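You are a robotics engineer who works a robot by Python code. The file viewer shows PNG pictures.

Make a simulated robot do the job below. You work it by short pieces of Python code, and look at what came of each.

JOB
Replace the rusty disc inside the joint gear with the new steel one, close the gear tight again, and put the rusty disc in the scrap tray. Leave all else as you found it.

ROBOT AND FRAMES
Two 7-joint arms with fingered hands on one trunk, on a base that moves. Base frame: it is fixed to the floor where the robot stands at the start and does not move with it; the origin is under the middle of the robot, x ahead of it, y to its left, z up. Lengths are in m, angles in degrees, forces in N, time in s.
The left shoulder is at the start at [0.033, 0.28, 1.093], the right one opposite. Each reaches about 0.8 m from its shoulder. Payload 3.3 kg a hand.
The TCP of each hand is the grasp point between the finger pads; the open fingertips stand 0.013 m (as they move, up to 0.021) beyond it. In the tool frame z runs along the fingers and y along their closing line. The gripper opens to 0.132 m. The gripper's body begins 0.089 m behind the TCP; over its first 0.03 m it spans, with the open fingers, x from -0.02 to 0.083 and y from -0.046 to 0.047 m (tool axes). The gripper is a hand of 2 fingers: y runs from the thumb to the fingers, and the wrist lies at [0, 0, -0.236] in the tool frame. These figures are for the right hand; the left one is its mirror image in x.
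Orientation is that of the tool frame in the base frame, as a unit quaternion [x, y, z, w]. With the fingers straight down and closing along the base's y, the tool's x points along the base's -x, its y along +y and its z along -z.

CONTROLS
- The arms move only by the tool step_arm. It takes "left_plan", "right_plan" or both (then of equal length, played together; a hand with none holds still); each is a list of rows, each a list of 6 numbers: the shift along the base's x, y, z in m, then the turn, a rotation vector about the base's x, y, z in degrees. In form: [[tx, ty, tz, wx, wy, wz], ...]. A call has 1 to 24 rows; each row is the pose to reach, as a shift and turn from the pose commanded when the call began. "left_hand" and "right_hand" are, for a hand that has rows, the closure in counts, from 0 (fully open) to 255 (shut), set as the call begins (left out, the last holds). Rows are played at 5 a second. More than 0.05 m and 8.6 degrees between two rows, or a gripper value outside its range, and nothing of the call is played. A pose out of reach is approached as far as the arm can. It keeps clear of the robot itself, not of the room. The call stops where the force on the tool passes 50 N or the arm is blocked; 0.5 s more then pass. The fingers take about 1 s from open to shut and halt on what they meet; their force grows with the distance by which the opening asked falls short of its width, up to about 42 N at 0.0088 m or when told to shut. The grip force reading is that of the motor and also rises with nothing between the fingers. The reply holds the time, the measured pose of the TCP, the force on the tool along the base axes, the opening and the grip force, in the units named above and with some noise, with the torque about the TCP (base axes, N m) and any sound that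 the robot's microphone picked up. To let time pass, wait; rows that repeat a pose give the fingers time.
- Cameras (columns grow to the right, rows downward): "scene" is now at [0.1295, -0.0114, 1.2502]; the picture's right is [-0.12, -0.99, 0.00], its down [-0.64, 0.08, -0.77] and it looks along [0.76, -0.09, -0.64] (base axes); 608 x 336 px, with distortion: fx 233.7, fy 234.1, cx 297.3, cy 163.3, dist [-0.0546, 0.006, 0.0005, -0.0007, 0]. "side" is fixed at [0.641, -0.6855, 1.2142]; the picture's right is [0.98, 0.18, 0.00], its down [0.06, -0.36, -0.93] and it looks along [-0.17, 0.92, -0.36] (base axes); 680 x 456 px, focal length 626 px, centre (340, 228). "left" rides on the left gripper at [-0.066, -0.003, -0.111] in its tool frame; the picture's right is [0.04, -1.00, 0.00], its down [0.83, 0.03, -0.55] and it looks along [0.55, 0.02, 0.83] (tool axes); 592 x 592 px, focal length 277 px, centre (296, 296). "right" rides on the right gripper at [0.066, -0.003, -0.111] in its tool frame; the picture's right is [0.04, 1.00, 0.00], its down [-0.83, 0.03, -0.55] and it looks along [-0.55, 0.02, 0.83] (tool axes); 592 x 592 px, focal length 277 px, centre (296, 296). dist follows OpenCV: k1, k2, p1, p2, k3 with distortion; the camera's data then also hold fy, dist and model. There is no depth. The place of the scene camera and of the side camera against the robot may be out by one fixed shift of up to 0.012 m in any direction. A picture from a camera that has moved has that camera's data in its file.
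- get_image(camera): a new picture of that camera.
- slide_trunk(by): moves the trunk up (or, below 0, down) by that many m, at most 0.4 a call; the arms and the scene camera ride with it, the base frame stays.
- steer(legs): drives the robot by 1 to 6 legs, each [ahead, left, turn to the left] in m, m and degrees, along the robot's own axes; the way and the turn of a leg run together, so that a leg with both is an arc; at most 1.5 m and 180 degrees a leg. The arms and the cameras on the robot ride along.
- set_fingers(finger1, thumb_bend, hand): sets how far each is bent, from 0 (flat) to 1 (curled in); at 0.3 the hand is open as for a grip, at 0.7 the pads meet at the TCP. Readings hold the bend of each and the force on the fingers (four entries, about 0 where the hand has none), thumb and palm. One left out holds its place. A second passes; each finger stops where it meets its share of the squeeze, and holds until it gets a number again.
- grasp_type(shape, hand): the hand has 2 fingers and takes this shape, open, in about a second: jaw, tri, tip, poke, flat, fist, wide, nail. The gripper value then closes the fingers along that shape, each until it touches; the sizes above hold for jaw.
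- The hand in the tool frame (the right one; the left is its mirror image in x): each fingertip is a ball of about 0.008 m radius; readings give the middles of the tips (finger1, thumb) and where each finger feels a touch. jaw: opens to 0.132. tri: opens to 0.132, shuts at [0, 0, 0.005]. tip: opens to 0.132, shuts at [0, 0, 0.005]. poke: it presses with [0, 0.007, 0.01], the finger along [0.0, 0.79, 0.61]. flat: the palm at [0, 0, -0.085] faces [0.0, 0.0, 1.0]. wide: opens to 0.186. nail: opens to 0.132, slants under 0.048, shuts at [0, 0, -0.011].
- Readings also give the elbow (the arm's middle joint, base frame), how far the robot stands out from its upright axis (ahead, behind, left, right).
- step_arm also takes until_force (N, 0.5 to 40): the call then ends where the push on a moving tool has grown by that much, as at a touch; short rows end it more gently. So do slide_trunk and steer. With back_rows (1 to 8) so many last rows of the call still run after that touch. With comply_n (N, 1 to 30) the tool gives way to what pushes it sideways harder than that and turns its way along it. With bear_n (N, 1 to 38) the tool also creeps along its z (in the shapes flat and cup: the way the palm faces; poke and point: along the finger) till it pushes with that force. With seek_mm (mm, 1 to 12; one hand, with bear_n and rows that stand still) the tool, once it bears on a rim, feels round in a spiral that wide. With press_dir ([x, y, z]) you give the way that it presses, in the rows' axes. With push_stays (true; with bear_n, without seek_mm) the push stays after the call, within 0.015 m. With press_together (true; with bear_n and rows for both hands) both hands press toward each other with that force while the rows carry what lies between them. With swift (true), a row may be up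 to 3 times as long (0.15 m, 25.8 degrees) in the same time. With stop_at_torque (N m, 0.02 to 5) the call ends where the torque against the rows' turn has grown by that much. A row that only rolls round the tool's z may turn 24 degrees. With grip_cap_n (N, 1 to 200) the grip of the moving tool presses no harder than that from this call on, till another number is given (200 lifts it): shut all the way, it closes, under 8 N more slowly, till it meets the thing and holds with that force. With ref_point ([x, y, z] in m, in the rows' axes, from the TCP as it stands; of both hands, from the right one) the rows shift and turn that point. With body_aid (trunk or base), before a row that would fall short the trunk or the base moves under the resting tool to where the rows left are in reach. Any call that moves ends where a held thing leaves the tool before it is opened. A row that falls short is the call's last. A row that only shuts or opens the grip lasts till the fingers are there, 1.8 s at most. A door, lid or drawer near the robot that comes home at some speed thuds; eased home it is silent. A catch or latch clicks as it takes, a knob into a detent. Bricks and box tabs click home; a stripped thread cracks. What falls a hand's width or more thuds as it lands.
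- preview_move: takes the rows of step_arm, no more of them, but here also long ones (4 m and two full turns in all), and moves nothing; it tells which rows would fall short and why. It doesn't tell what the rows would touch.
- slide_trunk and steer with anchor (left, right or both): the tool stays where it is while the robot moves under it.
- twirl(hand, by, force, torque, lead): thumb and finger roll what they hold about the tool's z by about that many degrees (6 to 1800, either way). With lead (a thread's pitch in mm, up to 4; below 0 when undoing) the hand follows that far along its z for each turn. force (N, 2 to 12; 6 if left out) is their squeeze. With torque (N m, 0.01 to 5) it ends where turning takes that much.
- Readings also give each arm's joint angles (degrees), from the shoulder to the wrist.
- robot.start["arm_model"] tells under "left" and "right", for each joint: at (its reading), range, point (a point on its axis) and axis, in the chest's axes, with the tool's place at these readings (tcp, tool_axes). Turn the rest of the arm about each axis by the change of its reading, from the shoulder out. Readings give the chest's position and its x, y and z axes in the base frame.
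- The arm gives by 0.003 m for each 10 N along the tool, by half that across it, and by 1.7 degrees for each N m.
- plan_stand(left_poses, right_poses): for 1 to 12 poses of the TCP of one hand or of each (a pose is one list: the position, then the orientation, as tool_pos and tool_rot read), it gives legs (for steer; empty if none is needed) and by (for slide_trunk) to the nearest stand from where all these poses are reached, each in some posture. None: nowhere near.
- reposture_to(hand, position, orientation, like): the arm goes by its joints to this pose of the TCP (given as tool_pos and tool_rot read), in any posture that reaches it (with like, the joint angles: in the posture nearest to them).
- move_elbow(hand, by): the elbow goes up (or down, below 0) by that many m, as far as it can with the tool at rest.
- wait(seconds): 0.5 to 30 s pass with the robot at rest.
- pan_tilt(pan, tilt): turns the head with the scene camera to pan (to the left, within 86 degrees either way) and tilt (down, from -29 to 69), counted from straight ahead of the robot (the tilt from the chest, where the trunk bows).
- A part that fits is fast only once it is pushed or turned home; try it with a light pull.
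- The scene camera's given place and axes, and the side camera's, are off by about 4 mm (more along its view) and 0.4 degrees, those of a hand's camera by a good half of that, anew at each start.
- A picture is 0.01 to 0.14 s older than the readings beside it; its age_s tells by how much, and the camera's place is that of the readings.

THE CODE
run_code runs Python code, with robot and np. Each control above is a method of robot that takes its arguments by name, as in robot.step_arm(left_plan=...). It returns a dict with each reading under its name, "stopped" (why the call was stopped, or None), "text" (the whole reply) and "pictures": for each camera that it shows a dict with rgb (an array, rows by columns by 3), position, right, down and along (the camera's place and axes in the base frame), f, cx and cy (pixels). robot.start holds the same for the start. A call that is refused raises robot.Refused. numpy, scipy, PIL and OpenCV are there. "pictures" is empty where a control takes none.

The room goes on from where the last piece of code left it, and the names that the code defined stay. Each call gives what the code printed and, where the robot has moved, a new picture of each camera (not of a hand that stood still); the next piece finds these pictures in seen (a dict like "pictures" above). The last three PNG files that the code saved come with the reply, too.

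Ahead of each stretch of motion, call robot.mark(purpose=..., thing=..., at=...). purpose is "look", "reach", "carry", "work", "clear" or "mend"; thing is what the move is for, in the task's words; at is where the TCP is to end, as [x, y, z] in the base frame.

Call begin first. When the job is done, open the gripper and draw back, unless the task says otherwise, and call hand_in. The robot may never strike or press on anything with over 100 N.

Request:
begin()

```text
The code runs in /workdir/runs/start0.
t: 0.0
left_tool_pos: [0.374, 0.1647, 0.9662]
left_tool_rot: [0.001, 1.0, 0.001, 0.0]
left_wrist_force: [-0.3, 0.1, -0.7]
left_torque: [0.01, -0.03, 0.0]
left_finger_gap: 0.1318
left_finger_force: 0.1
left_shape: jaw
left_bend: [0.3, 0.3]
left_finger forces: [0.0, 0.0, 0.1, 0.1, 0.0, 0.1]
left_fingertips: [[0.0004, 0.0741, 0.0047], [-0.0001, -0.0756, 0.0055]]
left_joint angles: [131.7, 18.3, -102.5, 100.5, -83.7, 35.2, -99.8]
left_elbow: [0.2637, 0.3443, 1.2641]
right_tool_pos: [0.367, -0.1805, 1.0254]
right_tool_rot: [-0.001, 1.0, -0.001, -0.001]
right_wrist_force: [1.1, 0.2, 0.5]
right_torque: [0.02, 0.02, 0.01]
right_finger_gap: 0.1319
right_finger_force: 0.0
right_shape: jaw
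right_bend: [0.3, 0.3]
right_finger forces: [0.0, 0.1, 0.2, 0.0, 0.1, 0.0]
right_fingertips: [[-0.0002, 0.0739, 0.0045], [0.0003, -0.0739, 0.0056]]
right_joint angles: [144.0, 17.8, -109.3, 96.7, -83.7, 46.7, 73.2]
right_elbow: [0.2235, -0.343, 1.3053]
trunk travel left (down, up): [-0.375, 0.386]
robot x, y, heading: [-0.0019, -0.0006, -0.1]
stands out: [0.466, 0.28, 0.404, 0.408]
chest position: [0.0168, -0.0007, 1.093]
chest axes: [[0.9977, 0.0, -0.0673], [0.0, 1.0, 0.0], [0.0673, 0.0, 0.9977]]
head pan, tilt: [-6.9, 39.7]
at 0 s; pictures: scene, right, left, side
```

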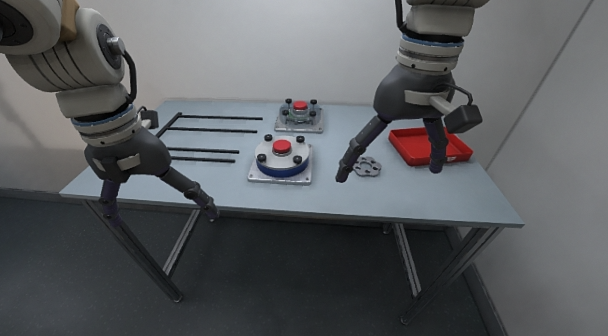

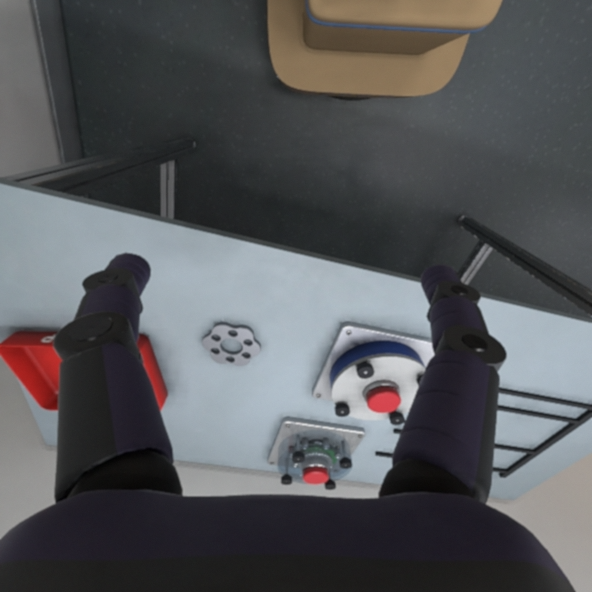

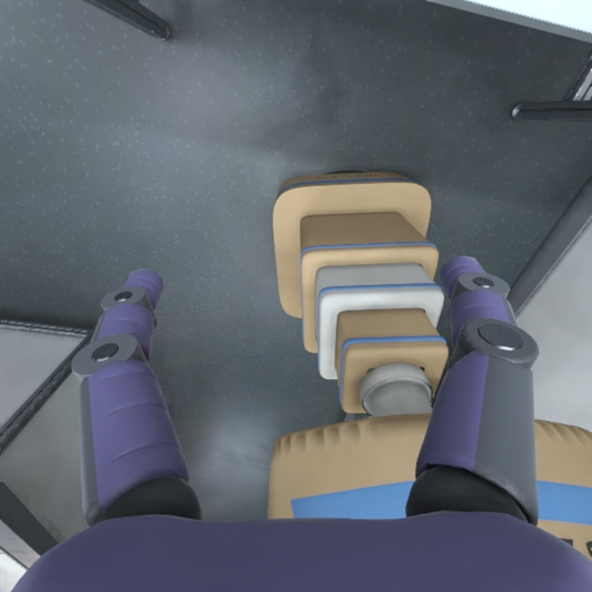

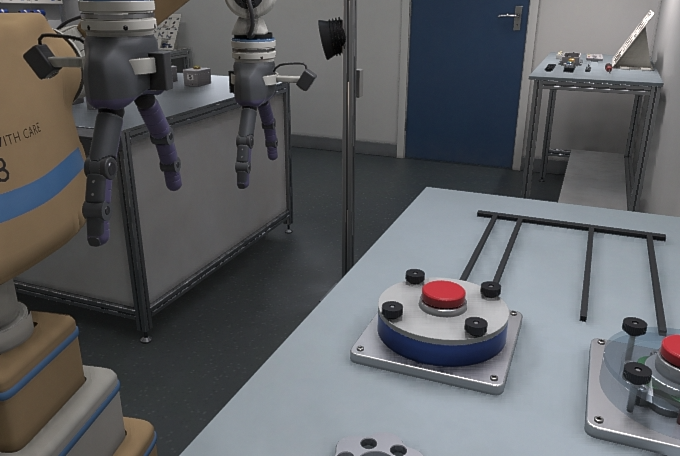

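```python
from PIL import Image
import cv2, json
print(robot.start.keys())
for k,v in robot.start['pictures'].items():
    print(k,{a:(b if a!='rgb' else b.shape) for a,b in v.items()})
print(robot.start['arm_model'])
def crop(p,box,s,name):
    im=Image.fromarray(np.asarray(p['rgb']).astype(np.uint8)).crop(box)
    im=im.resize((int(im.width*s),int(im.height*s)),Image.BICUBIC); im.save(name)
P=robot.start['pictures']
crop(P['scene'],(140,85,490,200),4,'a.png')
crop(P['side'],(320,190,680,456),3.5,'b.png')
crop(P['right'],(180,300,460,500),4.5,'c.png')
```

```text
dict_keys(['stopped', 'text', 't', 'left_tool_pos', 'left_tool_rot', 'left_wrist_force', 'left_torque', 'left_finger_gap', 'left_finger_force', 'left_shape', 'left_bend', 'left_finger forces', 'left_fingertips', 'left_joint angles', 'left_elbow', 'right_tool_pos', 'right_tool_rot', 'right_wrist_force', 'right_torque', 'right_finger_gap', 'right_finger_force', 'right_shape', 'right_bend', 'right_finger forces', 'right_fingertips', 'right_joint angles', 'right_elbow', 'trunk travel left (down, up)', 'robot x, y, heading', 'stands out', 'chest position', 'chest axes', 'head pan, tilt', 'pictures', 'arm_model'])
scene {'position': array([ 0.1295, -0.0114,  1.2502]), 'right': array([-1.193e-01, -9.929e-01,  4.000e-04]), 'down': array([-0.6367,  0.0762, -0.7674]), 'along': array([ 0.7618, -0.0918, -0.6412]), 'f': 233.7, 'cx': 297.3, 'cy': 163.3, 'fy': 234.1, 'dist': array([-0.0546,  0.006 ,  0.0005, -0.0007,  0.    ]), 'model': 'radial', 'age_s': 0.085, 'rgb': (336, 608, 3)}
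right {'position': array([ 0.301 , -0.1832,  1.1367]), 'right': array([-0.0404,  0.9992, -0.    ]), 'down': array([0.8331, 0.0337, 0.552 ]), 'along': array([ 0.5516,  0.0223, -0.8338]), 'f': 276.8, 'cx': 296.0, 'cy': 296.0, 'age_s': 0.093, 'rgb': (592, 592, 3)}
left {'position': array([0.4405, 0.1607, 1.0775]), 'right': array([-0.04  , -0.9992, -0.0015]), 'down': array([-0.8326,  0.0325,  0.5529]), 'along': array([-0.5525,  0.0233, -0.8332]), 'f': 276.8, 'cx': 296.0, 'cy': 296.0, 'age_s': 0.109, 'rgb': (592, 592, 3)}
side {'position': array([ 0.641 , -0.6855,  1.2142]), 'right': array([0.9841, 0.1776, 0.    ]), 'down': array([ 0.0646, -0.358 , -0.9315]), 'along': array([-0.1654,  0.9167, -0.3637]), 'f': 626.4, 'cx': 340.0, 'cy': 228.0, 'age_s': 0.094, 'rgb': (456, 680, 3)}
{'left': {'at': [131.7, 18.26, -102.52, 100.53, -83.69, 35.23, -99.77], 'range': [[-66.0, 170.0], [-23.0, 147.0], [-147.0, 147.0], [2.0, 144.0], [-84.0, 84.0], [-115.0, 115.0], [-172.0, 172.0]], 'point': [[0.0157, 0.2142, 0.0007], [0.0157, 0.2803, 0.0007], [0.0774, 0.3076, 0.0562], [0.232, 0.3453, 0.1867], [0.3005, 0.1574, 0.19], [0.3447, 0.1643, 0.1352], [0.3486, 0.1644, 0.0803]], 'axis': [[0.0, -1.0, 0.0], [-0.6682, 0.0, 0.744], [-0.7065, -0.3134, -0.6345], [0.6017, 0.2059, -0.7717], [-0.7627, -0.1387, -0.6317], [-0.1695, 0.9855, -0.0117], [-0.0698, -0.0002, 0.9976]], 'slides': [False, False, False, False, False, False, False], 'tcp': [0.3612, 0.1644, -0.1006], 'tool_axes': [[-0.9976, -0.0003, -0.0698], [-0.0003, 1.0, 0.0001], [0.0698, 0.0002, -0.9976]]}, 'right': {'at': [143.98, 17.77, -109.3, 96.71, -83.7, 46.67, 73.2], 'range': [[-66.0, 170.0], [-23.0, 147.0], [-147.0, 147.0], [2.0, 144.0], [-84.0, 84.0], [-115.0, 115.0], [-172.0, 172.0]], 'point': [[0.0157, -0.2141, 0.0008], [0.0157, -0.2802, 0.0008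], [0.0644, -0.3068, 0.0682], [0.1903, -0.3436, 0.2268], [0.2803, -0.1654, 0.2387], [0.3329, -0.1803, 0.1937], [0.3368, -0.1803, 0.1389]], 'axis': [[0.0, -1.0, 0.0], [0.8111, 0.0, -0.5849], [0.557, -0.3051, 0.7724], [-0.7065, 0.3147, 0.6338], [0.6042, -0.198, 0.7718], [0.2886, 0.9572, 0.0196], [0.0702, -0.0007, -0.9975]], 'slides': [False, False, False, False, False, False, False], 'tcp': [0.3495, -0.1805, -0.042], 'tool_axes': [[-0.9975, 0.0003, -0.0702], [0.0003, 1.0, -0.0007], [0.0702, -0.0007, -0.9975]]}}
at 0 s; pictures: a.png, b.png, c.png
```

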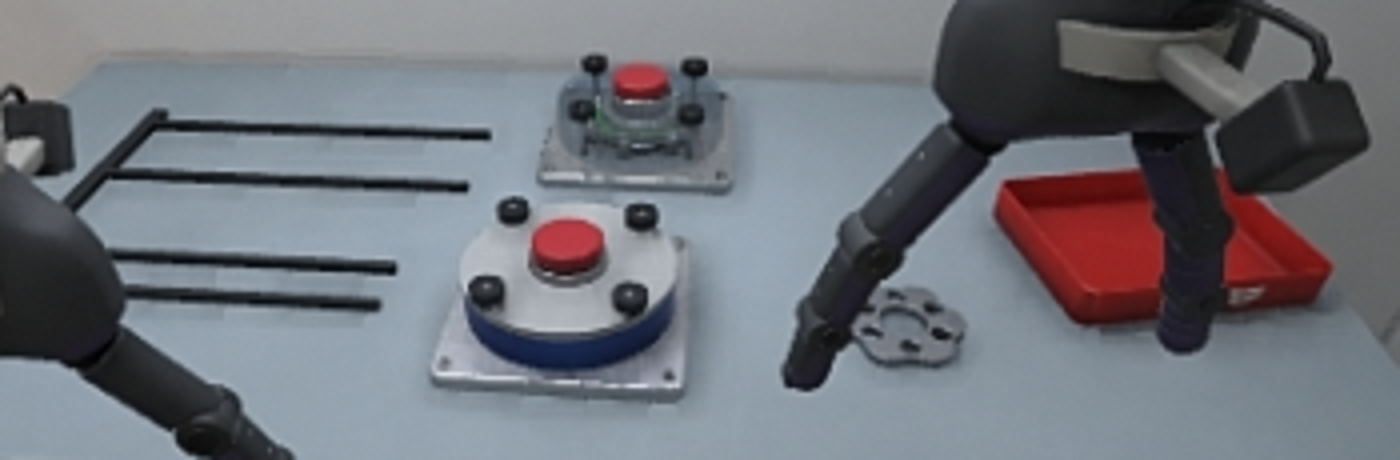

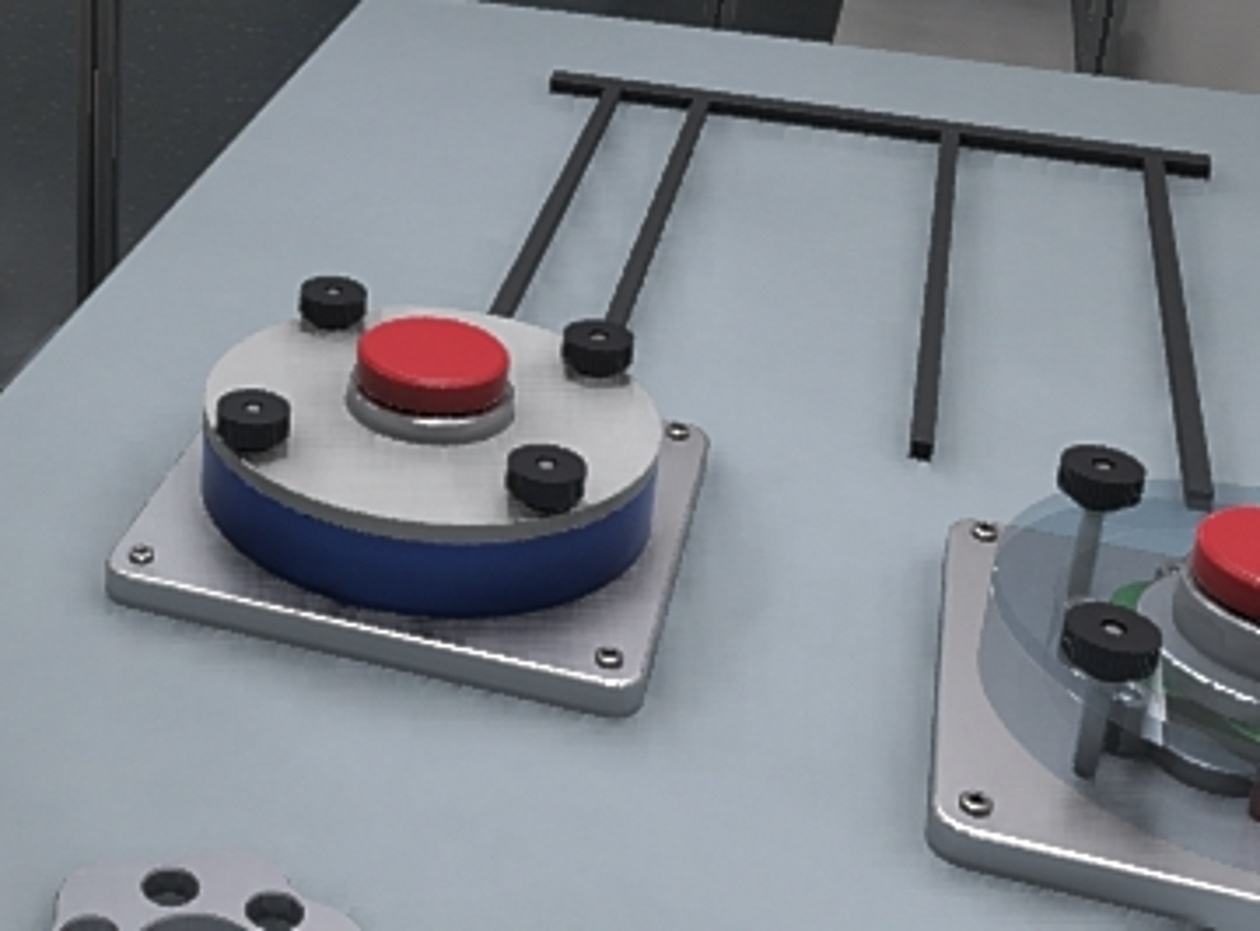

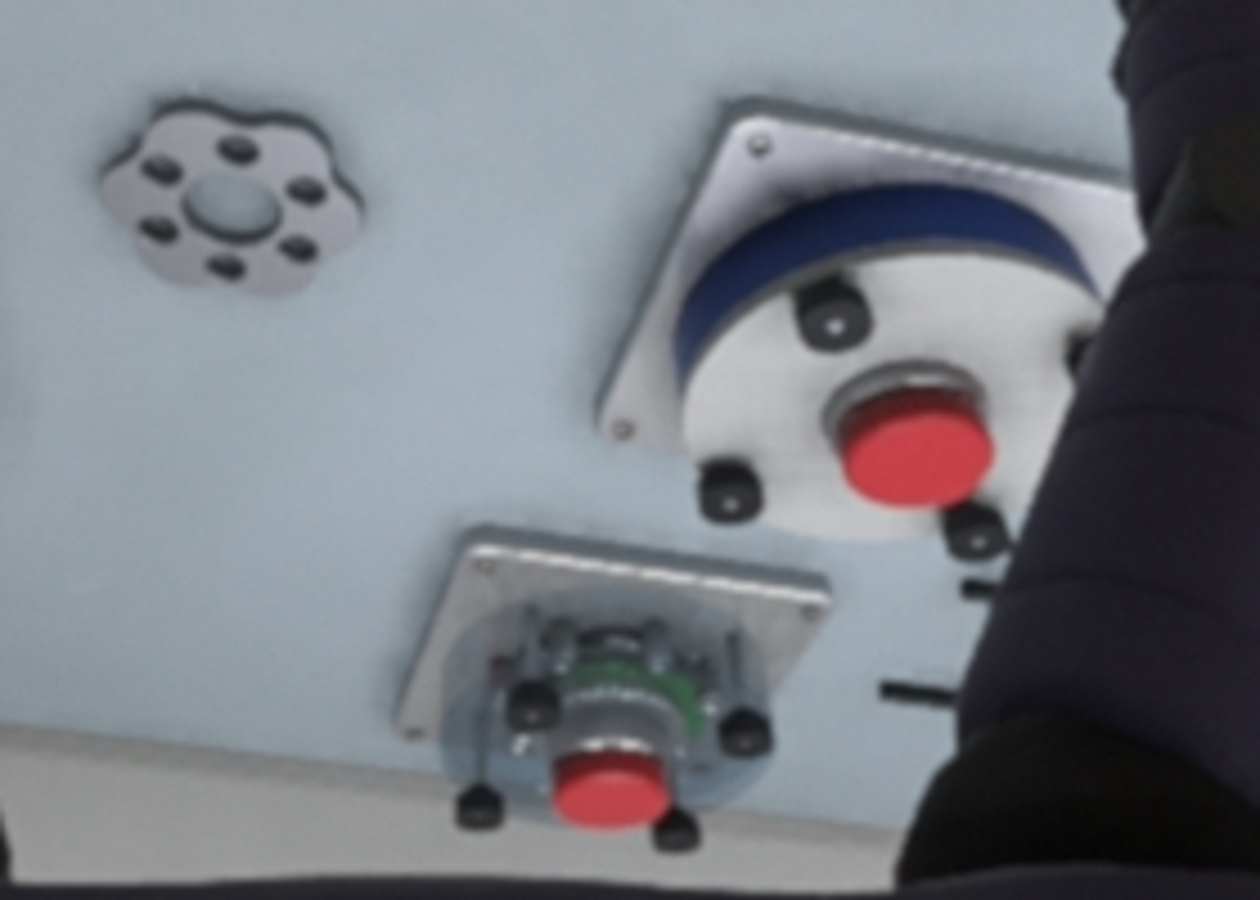

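```python
from scipy.spatial.transform import Rotation as Rot
from scipy.optimize import least_squares
def grab(cam,n=1):
    ims=[]
    for i in range(n):
        r=robot.get_image(camera=cam)
        p=r['pictures'][cam]; ims.append(np.asarray(p['rgb']).astype(float))
    p=dict(p); p['rgb']=np.mean(ims,0); return p
def ray(p,u,v):
    fy=p.get('fy',p['f'])
    if 'dist' in p:
        K=np.array([[p['f'],0,p['cx']],[0,fy,p['cy']],[0,0,1.]])
        x,y=cv2.undistortPoints(np.array([[[u,v]]],float),K,np.array(p['dist'],float))[0,0]
    else: x,y=(u-p['cx'])/p['f'],(v-p['cy'])/fy
    d=np.array(p['along'])+x*np.array(p['right'])+y*np.array(p['down'])
    return np.array(p['position']),d/np.linalg.norm(d)
def proj(p,X):
    X=np.atleast_2d(X)-np.array(p['position'])
    z=X@np.array(p['along']); x=X@np.array(p['right'])/z; y=X@np.array(p['down'])/z
    if 'dist' in p:
        k1,k2,p1,p2,k3=p['dist']; r2=x*x+y*y; s=1+k1*r2+k2*r2**2+k3*r2**3
        x,y=x*s+2*p1*x*y+p2*(r2+2*x*x),y*s+p1*(r2+2*y*y)+2*p2*x*y
    return np.stack([p['cx']+p['f']*x,p['cy']+p.get('fy',p['f'])*y],1)
def onz(p,u,v,z):
    o,d=ray(p,u,v); return o+d*(z-o[2])/d[2]
def tri(obs):
    A=np.zeros((3,3));b=np.zeros(3);R=[ray(*o) for o in obs]
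    for o,d in R:
        M=np.eye(3)-np.outer(d,d);A+=M;b+=M@o
    X=np.linalg.solve(A,b)
    return X,[round(float(np.linalg.norm(np.cross(X-o,d))),4) for o,d in R]
def crop(p,box,s,name,gamma=1.0,grid=0,pts=None):
    a=np.clip(np.asarray(p['rgb'],float),0,255)
    a=255*(a/255)**gamma
    a=a[box[1]:box[3],box[0]:box[2]].astype(np.float32)
    a=np.clip(cv2.resize(a,None,fx=s,fy=s,interpolation=cv2.INTER_CUBIC),0,255).astype(np.uint8).copy()
    if grid:
        for u in range((box[0]//grid+1)*grid,box[2],grid):
            x=int((u-box[0]+0.5)*s); cv2.line(a,(x,0),(x,8),(255,255,0),1); cv2.putText(a,str(u),(x-12,20),0,0.4,(255,255,0),1)
        for v in range((box[1]//grid+1)*grid,box[3],grid):
            y=int((v-box[1]+0.5)*s); cv2.line(a,(0,y),(8,y),(255,255,0),1); cv2.putText(a,str(v),(10,y+4),0,0.4,(255,255,0),1)
    if pts is not None:
        for u,v in pts:
            cv2.circle(a,(int((u-box[0]+0.5)*s),int((v-box[1]+0.5)*s)),2,(0,255,0),-1)
    Image.fromarray(a).save(name)
np.set_printoptions(precision=4,suppress=True)
S0=grab('scene',8); D0=grab('side',8); R0=grab('right',8)
crop(S0,(235,90,335,190),10,'a.png',0.8,10)
crop(D0,(570,300,680,456),7,'b.png',0.8,10)
crop(R0,(255,405,375,500),10,'c.png',0.8,10)
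```

```text
at 0 s; pictures: a.png, b.png, c.png
```

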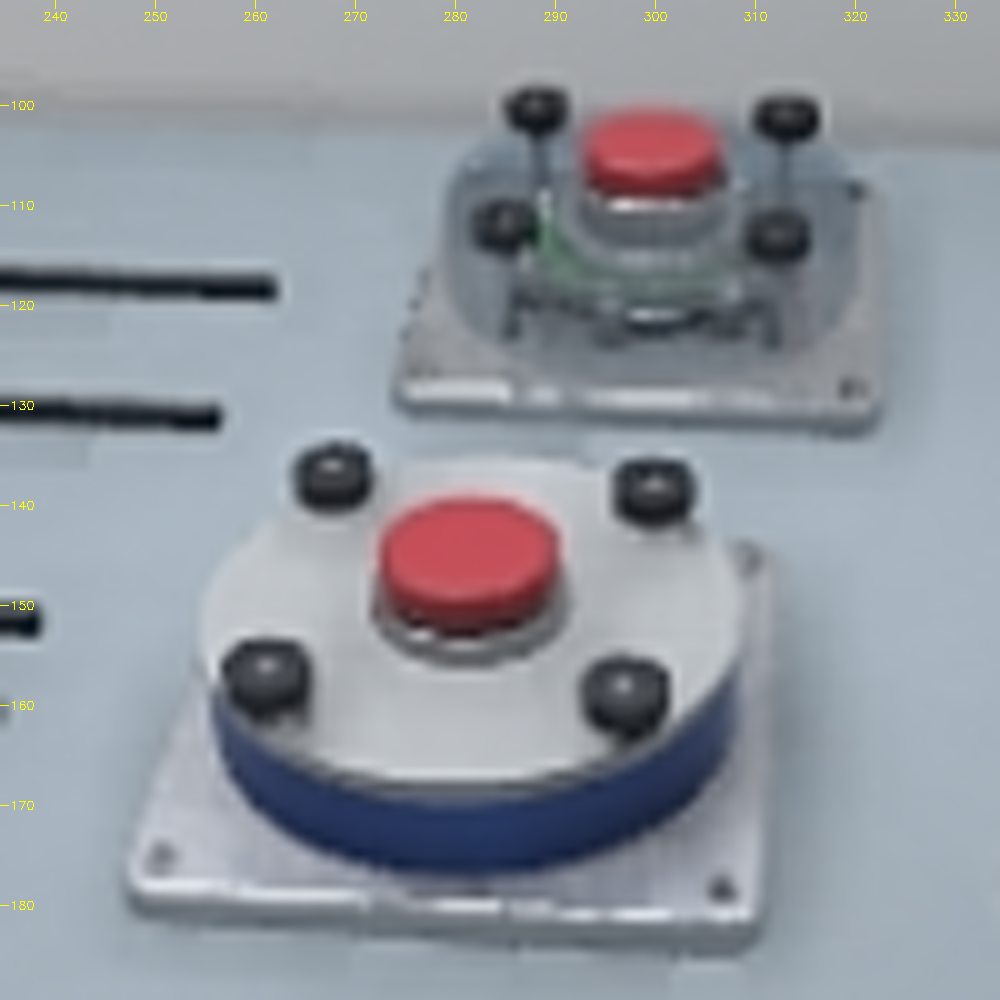

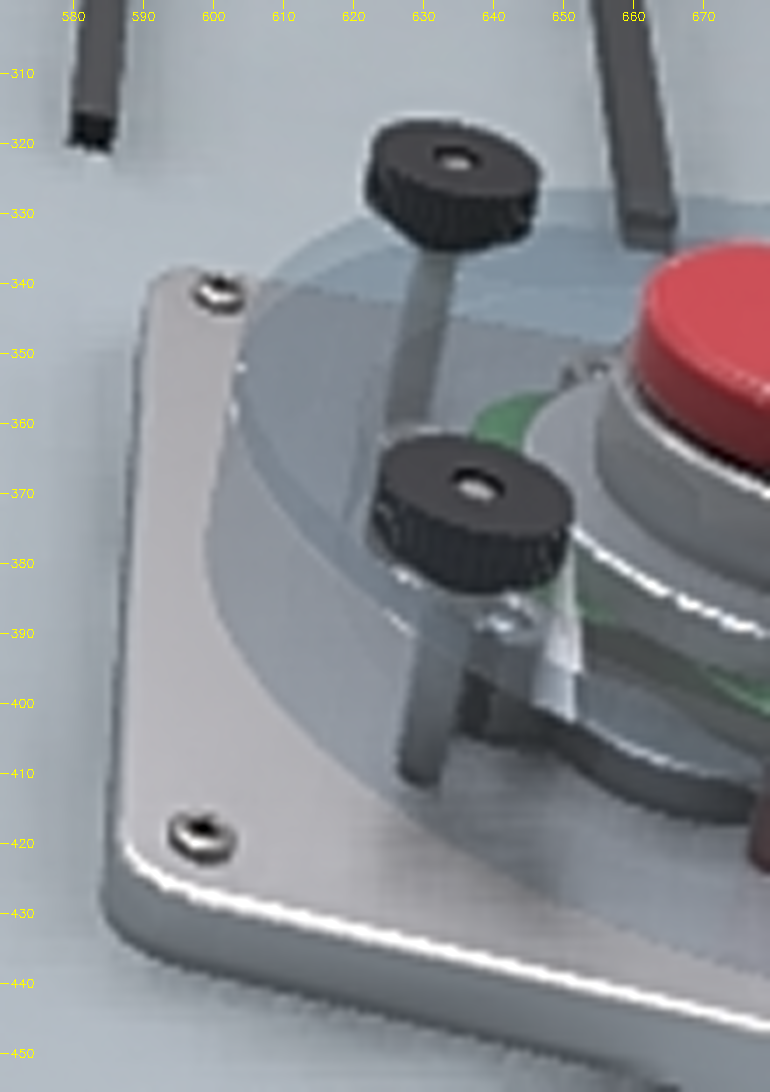

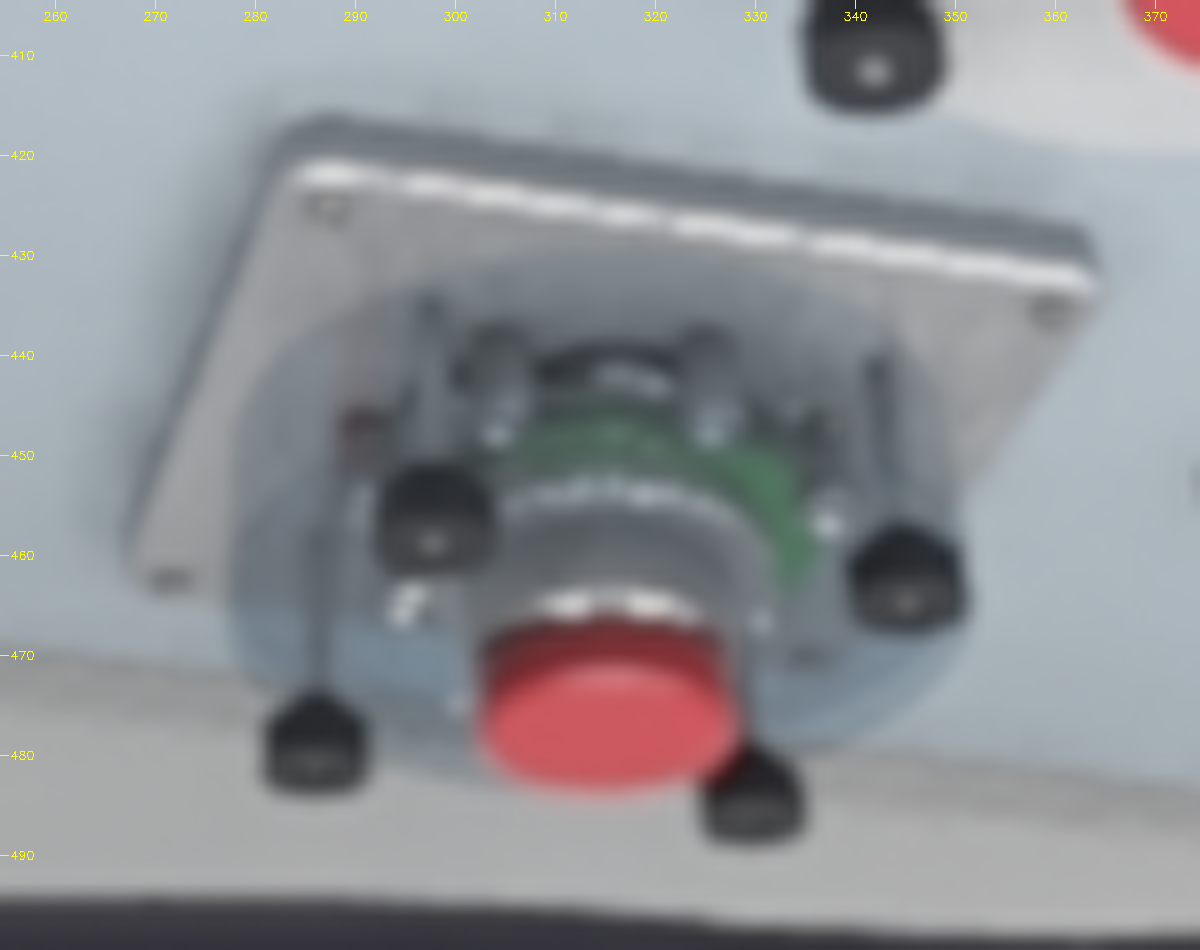

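```python
crop(D0,(345,260,530,400),7,'a.png',0.8,10)
crop(R0,(305,315,445,435),9,'b.png',0.8,10)
crop(R0,(195,310,275,375),12,'c.png',0.8,10)
```

```text
at 0 s; pictures: a.png, b.png, c.png
```

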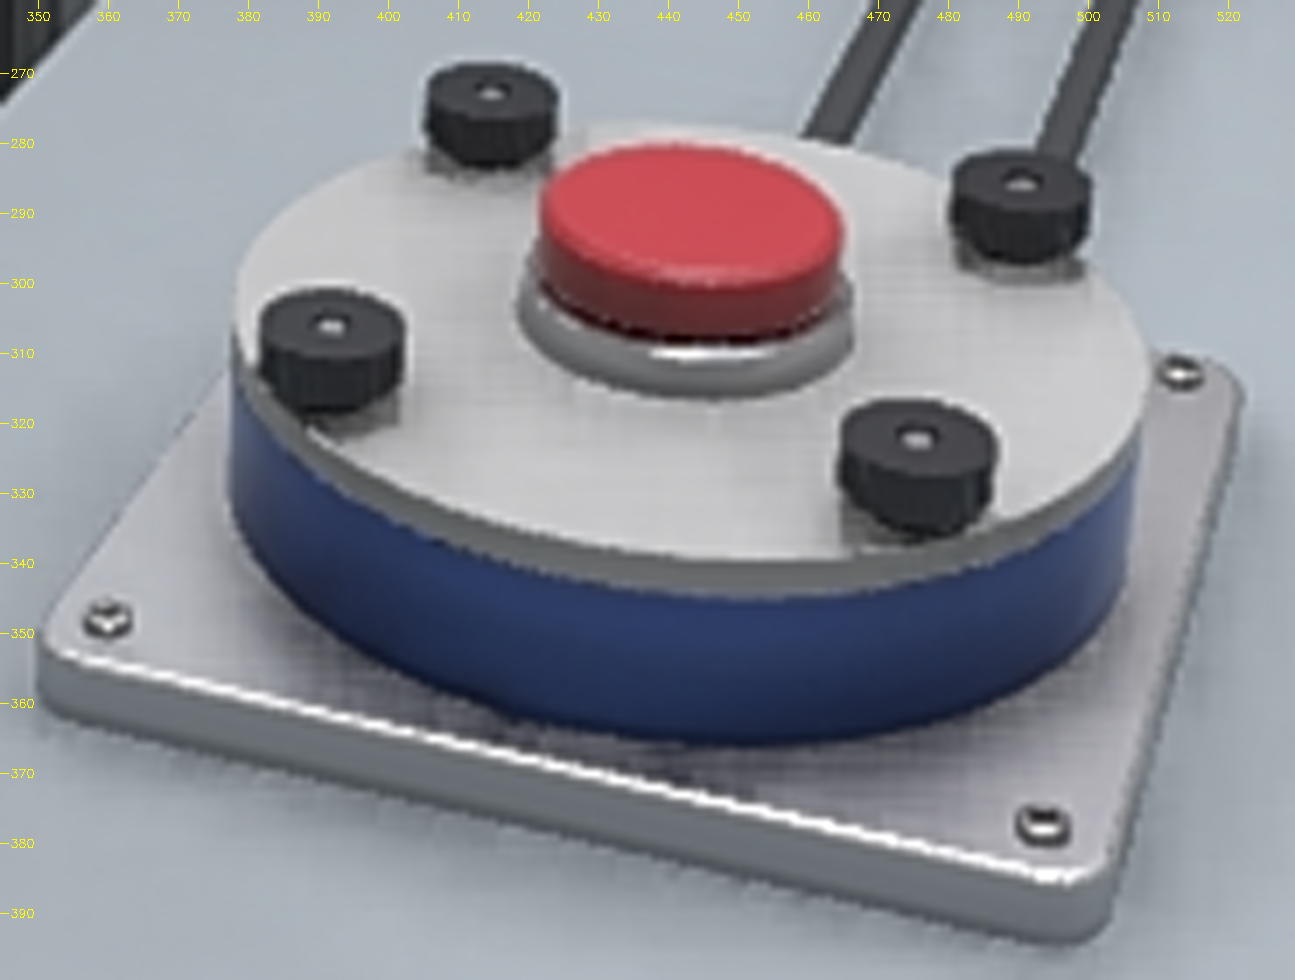

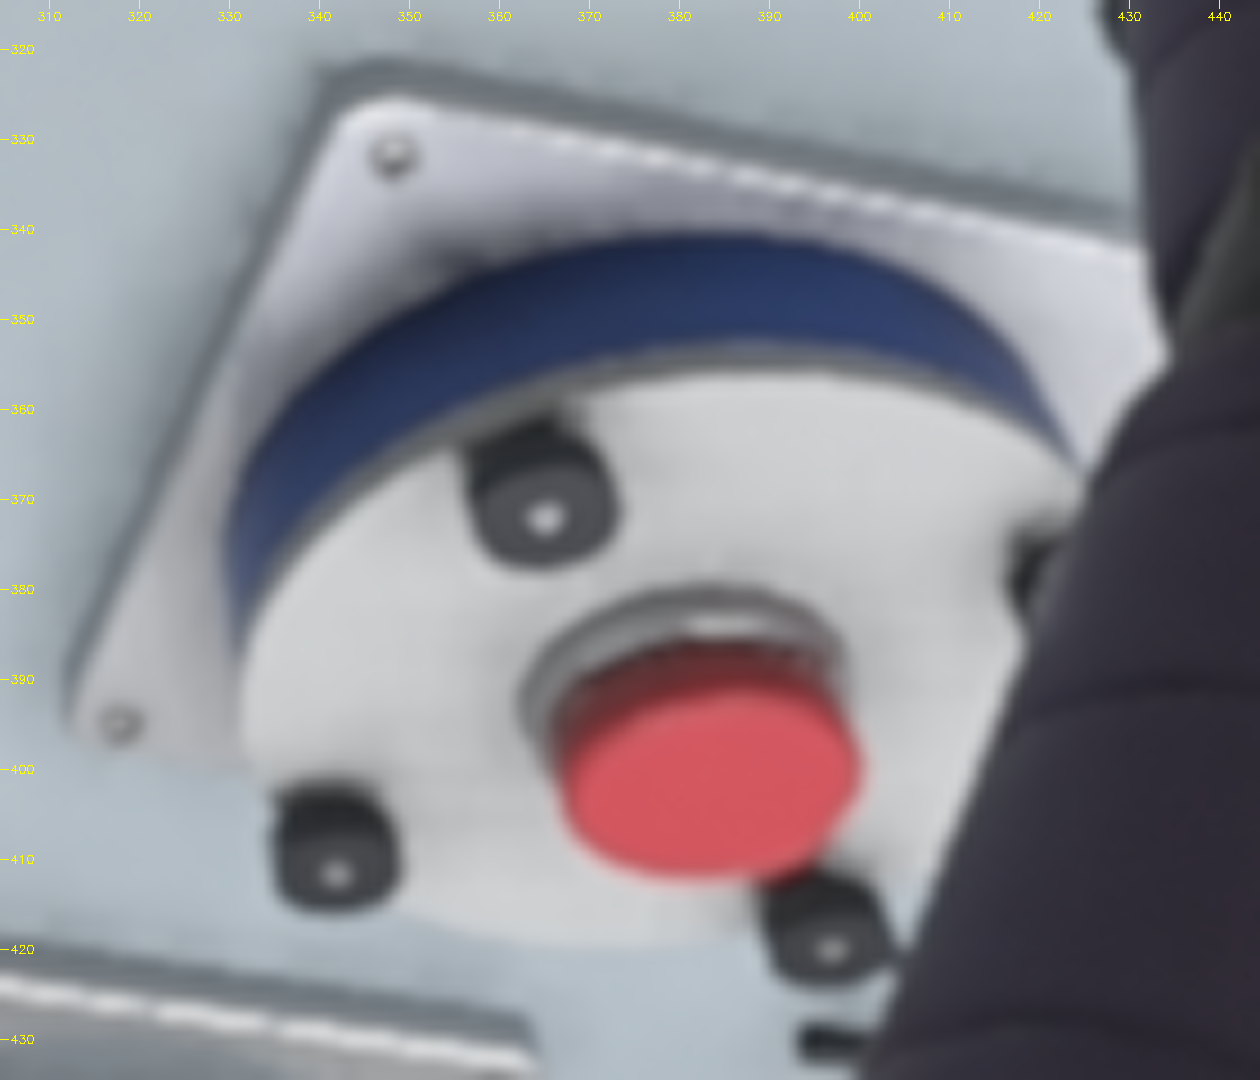

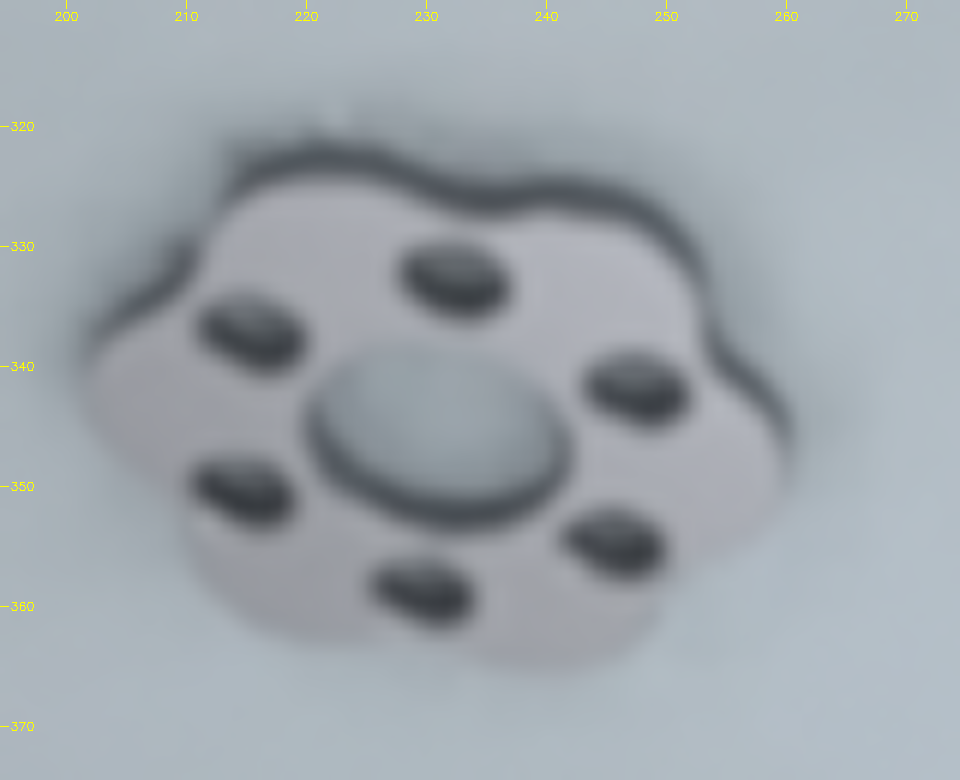

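```python
def px(box,s,x,y): return (box[0]+x/s-0.5, box[1]+y/s-0.5)
sb=(235,90);db=(345,260);rb=(305,315)
F={
'nNR':[(S0,*px(sb,10,623,681)),(D0,*px(db,7,331,326)),(R0,*px(rb,9,545,518))],
'nFR':[(S0,*px(sb,10,655,481)),(D0,*px(db,7,918,439)),(R0,*px(rb,9,337,874))],
'nFL':[(S0,*px(sb,10,334,466)),(D0,*px(db,7,1022,183)),(R0,*px(rb,9,831,949))],
'nNL':[(S0,*px(sb,10,266,664)),(D0,*px(db,7,492,92))],
'red':[(S0,*px(sb,10,470,547)),(D0,*px(db,7,692,213)),(R0,*px(rb,9,713,785))],
'bNR':[(S0,*px(sb,10,722,888)),(D0,*px(db,7,107,617)),(R0,*px(rb,9,393,157))],
'bFR':[(S0,*px(sb,10,748,556)),(D0,*px(db,7,1043,823)),(R0,*px(rb,9,119,723))],
}
for k,o in F.items():
    print(k,tri(o), tri(o[1:])[0] if len(o)>2 else '', tri(o[:2])[0])
```

```text
nNR (array([ 0.5903, -0.0713,  0.8806]), [0.0056, 0.0022, 0.0062]) [ 0.5882 -0.0781  0.8841] [ 0.5889 -0.0662  0.8806]
nFR (array([ 0.6804, -0.091 ,  0.8806]), [0.0055, 0.0019, 0.0062]) [ 0.6778 -0.0974  0.8838] [ 0.6797 -0.0859  0.88  ]
nFL (array([ 0.6997, -0.0004,  0.8801]), [0.0054, 0.0023, 0.0066]) [ 0.6966 -0.0083  0.8837] [0.6987 0.0047 0.8801]
nNL (array([0.6078, 0.024 , 0.8805]), [0.0009, 0.0009])  [0.6078 0.024  0.8805]
red (array([ 0.6449, -0.0358,  0.8872]), [0.005, 0.0022, 0.006]) [ 0.6426 -0.0425  0.8905] [ 0.6438 -0.031   0.8873]
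bNR (array([ 0.5578, -0.0926,  0.8367]), [0.0053, 0.002, 0.0058]) [ 0.5562 -0.0986  0.8405] [ 0.5567 -0.088   0.8365]
bFR (array([ 0.7009, -0.1232,  0.8366]), [0.0061, 0.0018, 0.0068]) [ 0.698  -0.1295  0.8402] [ 0.7009 -0.1177  0.8358]
at 0 s; pictures: none, as the robot has not moved
```

```python
crop(S0,(140,95,280,185),9,'a.png',0.8,10)
crop(D0,(410,175,680,345),5,'b.png',0.8,10)
crop(S0,(335,105,535,235),6,'c.png',0.8,10)
```

```text
at 0 s; pictures: a.png, b.png, c.png
```

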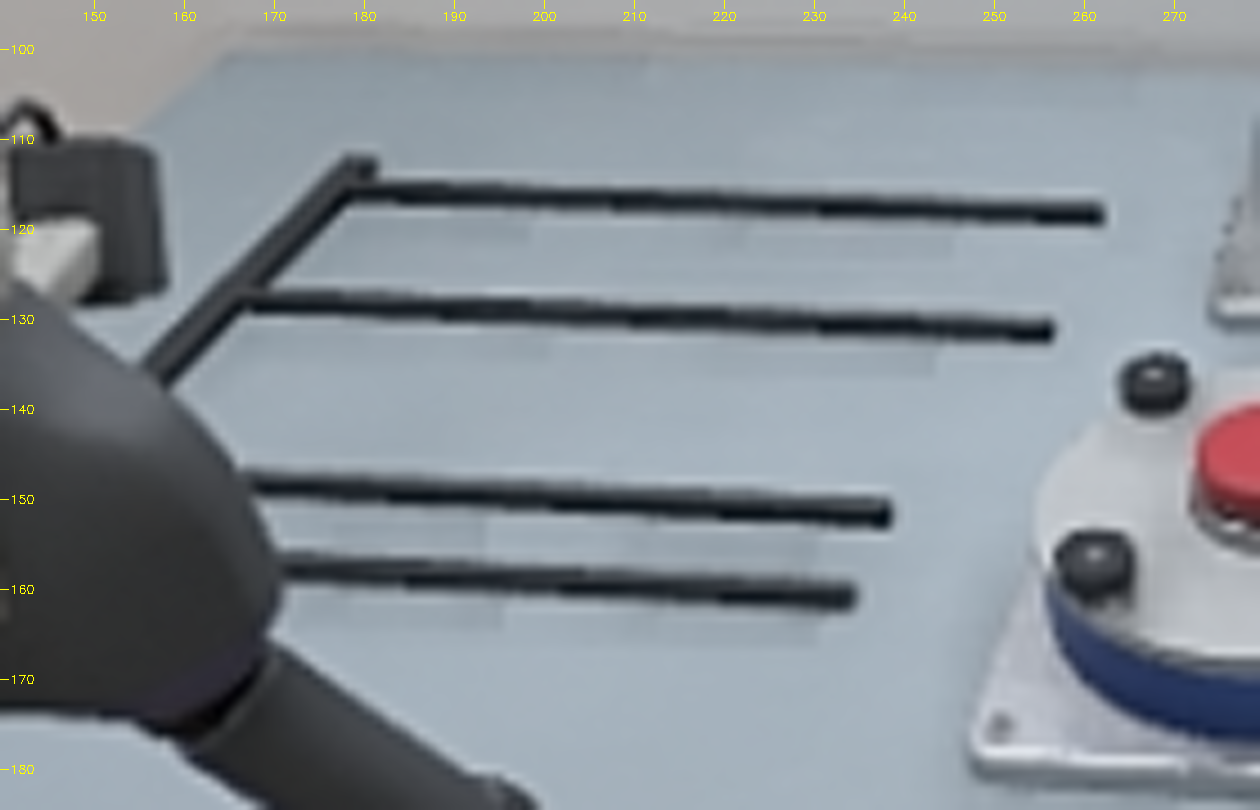

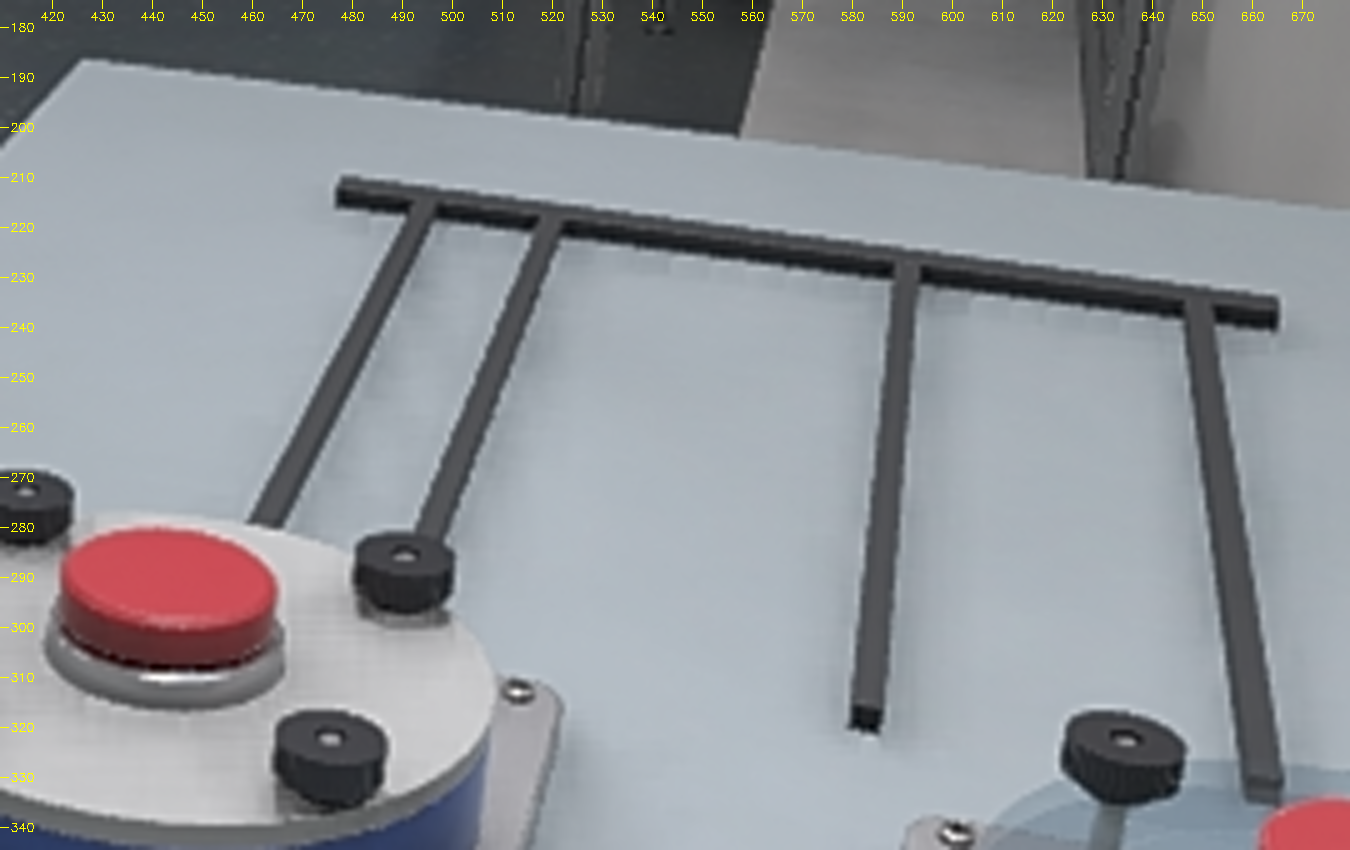

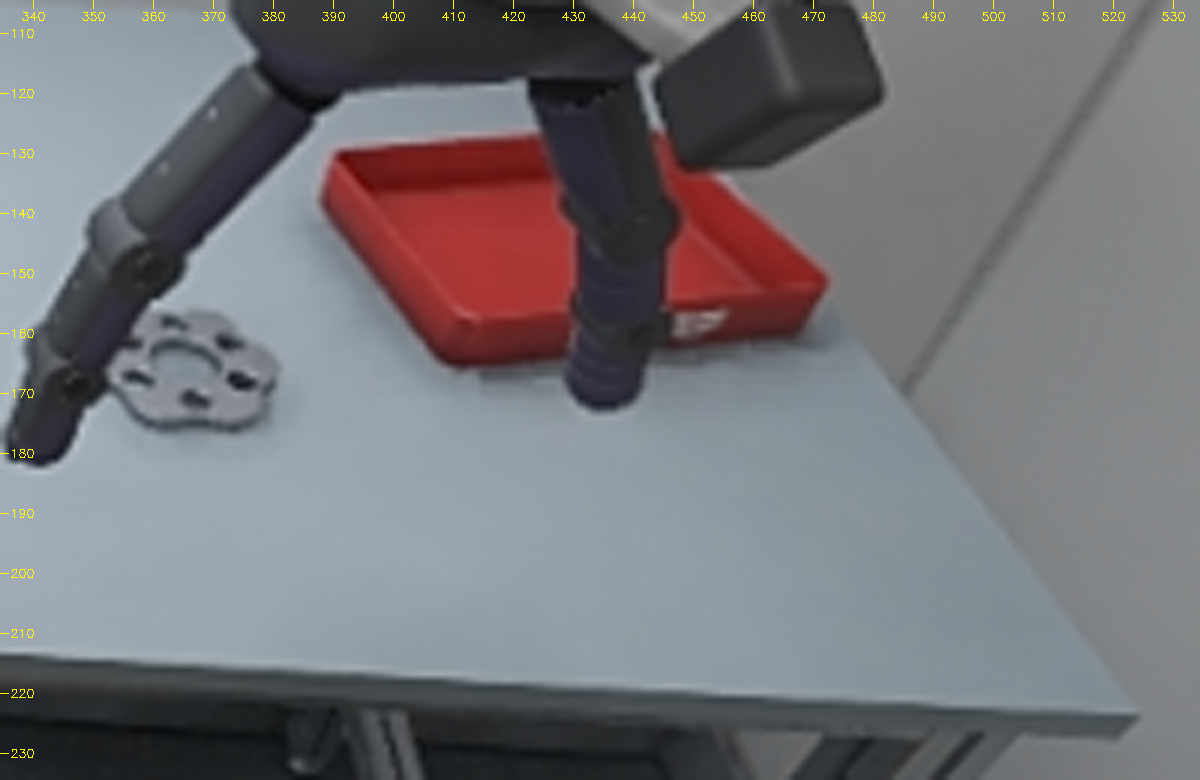

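```python
a=(140,95);b=(410,175);c=(335,105)
print('rail3 end',tri([(S0,*px(a,9,1055,325)),(D0,*px(b,5,866,705))]))
print('rail4 end',tri([(S0,*px(a,9,1104,207)),(D0,*px(b,5,1263,775))]))
print('bar far end',tri([(S0,*px(a,9,360,158)),(D0,*px(b,5,1278,300))]))
print('corner', tri([(S0,60,194),(D0,*px(b,5,83,60))]))
zt=0.821
for n,(x,y) in dict(r1=(856,590),r2=(893,505),r3=(1055,325),r4=(1104,207)).items(): print(n,onz(S0,*px(a,9,x,y),zt+0.006))
for n,(x,y) in dict(r1=(425,200),r2=(553,215),r3=(908,258),r4=(1198,298)).items(): print(n,onz(D0,*px(b,5,x,y),zt+0.006))
print('edge',onz(S0,*px(c,6,0,655),zt),onz(S0,*px(c,6,1140,715),zt),onz(S0,60,194,zt))
print('edgeR',onz(R0,0,180,zt),onz(R0,590,322,zt))
print('disc',tri([(S0,*px(c,6,187,362)),(R0,*px((195,310),12,438,440))]),onz(R0,*px((195,310),12,438,440),zt+0.006))
for x,y in [(335,153),(465,318),(830,278),(680,132)]: print('tray',onz(S0,*px(c,6,x,y),zt+0.03))
print('model',tri([(S0,*px(sb,10,653,143)),(R0,*px((255,405),10,608,730))]))
print('base front',onz(R0,360,97,0.2),onz(R0,360,97,0.1),onz(R0,360,97,0.3))
```

```text
rail3 end (array([0.8165, 0.044 , 0.8293]), [0.0002, 0.0002])
rail4 end (array([0.9038, 0.0252, 0.8297]), [0.0005, 0.0005])
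bar far end (array([0.9963, 0.3478, 0.8289]), [0.0015, 0.0015])
corner (array([0.5949, 0.5584, 0.8212]), [0.0039, 0.0039])
r1 [0.6683 0.1056 0.827 ]
r2 [0.7129 0.0971 0.827 ]
r3 [0.8206 0.0444 0.827 ]
r4 [0.91   0.0257 0.827 ]
r1 [0.7266 0.4055 0.827 ]
r2 [0.7705 0.3977 0.827 ]
r3 [0.8866 0.3756 0.827 ]
r4 [0.9743 0.3541 0.827 ]
edge [ 0.4514 -0.1359  0.821 ] [ 0.3646 -0.5638  0.821 ] [0.5899 0.5533 0.821 ]
edgeR [ 0.3738 -0.4975  0.821 ] [0.538  0.2556 0.821 ]
disc (array([ 0.6272, -0.2767,  0.803 ]), [0.0018, 0.0018]) [ 0.6015 -0.2702  0.827 ]
tray [ 0.7354 -0.3893  0.851 ]
tray [ 0.5909 -0.3891  0.851 ]
tray [ 0.5994 -0.5897  0.851 ]
tray [ 0.7362 -0.5986  0.851 ]
model (array([ 0.9308, -0.1174,  0.8644]), [0.0008, 0.0008])
base front [ 0.2579 -0.0088  0.2   ] [0.2533 0.0098 0.1   ] [ 0.2625 -0.0274  0.3   ]
at 0 s; pictures: none, as the robot has not moved
```

```python
AM=robot.start['arm_model']
def fk(side,q):
    m=AM[side]; T=np.eye(4); pts=[]
    for i in range(7):
        ax=np.array(m['axis'][i]);ax=ax/np.linalg.norm(ax);p=np.array(m['point'][i])
        pts.append(T[:3,:3]@p+T[:3,3])
        Rm=Rot.from_rotvec(ax*np.radians(q[i]-m['at'][i])).as_matrix()
        A=np.eye(4);A[:3,:3]=Rm;A[:3,3]=p-Rm@p; T=T@A
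    return T[:3,:3]@np.array(m['tcp'])+T[:3,3], T[:3,:3]@np.array(m['tool_axes']).T, pts
def Rdown(yaw): return Rot.from_euler('z',yaw,degrees=True)*Rot.from_quat([0,1,0,0])
def ik(side,pos,Rm,q0,w=0.0005):
    rg=np.array(AM[side]['range']);mid=rg.mean(1);half=(rg[:,1]-rg[:,0])/2
    def f(q):
        p,Rr,_=fk(side,q)
        return np.r_[(p-pos)*10,Rot.from_matrix(Rr@Rm.T).as_rotvec(),w*30*((q-mid)/half)**3]
    s=least_squares(f,np.clip(q0,rg[:,0]+.1,rg[:,1]-.1),bounds=(rg[:,0],rg[:,1]))
    return s.x,np.linalg.norm(s.fun[:6])
Cx=np.array(robot.start['chest axes']).T
for dz in (0,0.1,0.2,0.3):
    print('dz',dz)
    for side,name,p in [('right','gear',(0.40,-0.03,0.87)),('right','nFL',(0.45,0.02,0.88)),('right','gearup',(0.40,-0.03,0.98)),('right','disc',(0.41,-0.26,0.83)),('right','tray',(0.49,-0.44,0.86)),('left','gear',(0.40,-0.03,0.87)),('left','rail4',(0.60,0.2,0.84)),('right','rail1',(0.42,0.16,0.84))]:
        pc=Cx.T@(np.array(p)-np.array([0.0168,0,1.093+dz]))
        q,e=ik(side,pc,Cx.T@Rdown(0).as_matrix(),AM[side]['at'])
        print('  ',side,name,np.round(q),round(e,3))
th=np.radians(-12.3)
def pose(p,yaw): return list(map(float,p))+list(map(float,Rdown(yaw).as_quat()))
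print(robot.plan_stand(right_poses=[pose((0.59,-0.078,0.88),-12),pose((0.697,-0.008,0.88),-12),pose((0.643,-0.043,0.98),-12),pose((0.60,-0.27,0.83),-12),pose((0.66,-0.48,0.86),-12)],left_poses=[pose((0.643,-0.043,0.87),-12),pose((0.88,0.13,0.84),-12)]))
```

```text
dz 0
   right gear [ 124.  -10. -118.   79.  -62.   35.   90.] 0.0
   right nFL [ 124.  -23. -133.   57.  -49.   51.   90.] 0.058
   right gearup [ 141.  -13. -123.   73.  -61.   56.   86.] 0.001
   right disc [ 121.   29. -124.  102.  -66.   19.   70.] 0.0
   right tray [ 118.   31. -139.   55.  -73.   37.   21.] 0.0
   left gear [ 123.  -23. -121.   63.  -63.   43.  -91.] 0.003
   left rail4 [ 105.   -6. -147.   27.  -55.   52. -130.] 0.166
   right rail1 [ 106.  -23. -103.   55.  -59.   15.   85.] 0.399
dz 0.1
   right gear [ 107.  -10. -117.   75.  -64.   20.   87.] 0.0
   right nFL [ 105.  -23. -126.   49.  -60.   33.   79.] 0.064
   right gearup [ 125.  -10. -118.   79.  -62.   37.   90.] 0.0
   right disc [ 102.   30. -119.   96.  -64.    5.   65.] 0.0
   right tray [ 102.   34. -126.   51.  -69.   25.   20.] 0.0
   left gear [ 102.  -23. -113.   54.  -72.   21. -101.] 0.007
   left rail4 [  92.   -7. -147.   21.  -47.   45. -127.] 0.178
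   right rail1 [ 81. -23. -88.  46. -64. -13.  63.] 0.416
dz 0.2
   right gear [  88.  -12. -115.   60.  -67.    6.   75.] 0.001
   right nFL [  89.  -23. -126.   40.  -57.   21.   72.] 0.109
   right gearup [ 109.  -10. -117.   76.  -64.   21.   87.] 0.0
   right disc [  82.   28. -111.   81.  -62.   -6.   53.] 0.0
   right tray [  84.   27. -122.   32.  -61.   25.   14.] 0.001
   left gear [  79.  -23. -100.   37.  -74.   -4. -119.] 0.046
   left rail4 [  79.   -6. -147.   16.  -35.   36. -123.] 0.27
   right rail1 [ 50. -23. -56.  41. -41. -52.  11.] 0.442
dz 0.3
   right gear [  70.  -23. -126.   28.  -58.   11.   61.] 0.002
   right nFL [  73.  -23. -136.   31.  -41.   17.   72.] 0.213
   right gearup [  90.  -12. -115.   62.  -66.    8.   76.] 0.0
   right disc [ 61.  21. -93.  53. -59. -15.  29.] 0.0
   right tray [  68.   17. -147.   14.  -29.   42.   38.] 0.06
   left gear [  54.  -23.  -56.   19.  -49.  -50. -172.] 0.089
   left rail4 [  65.   -4. -147.   12.  -20.   21. -120.] 0.485
   right rail1 [ 41. -23. -64.  29. -19. -36.  -5.] 0.6
{'stopped': None, 'text': 'legs: None\nby: None', 'legs': None, 'by': None, 'pictures': {}}
at 0 s; pictures: scene, side
```

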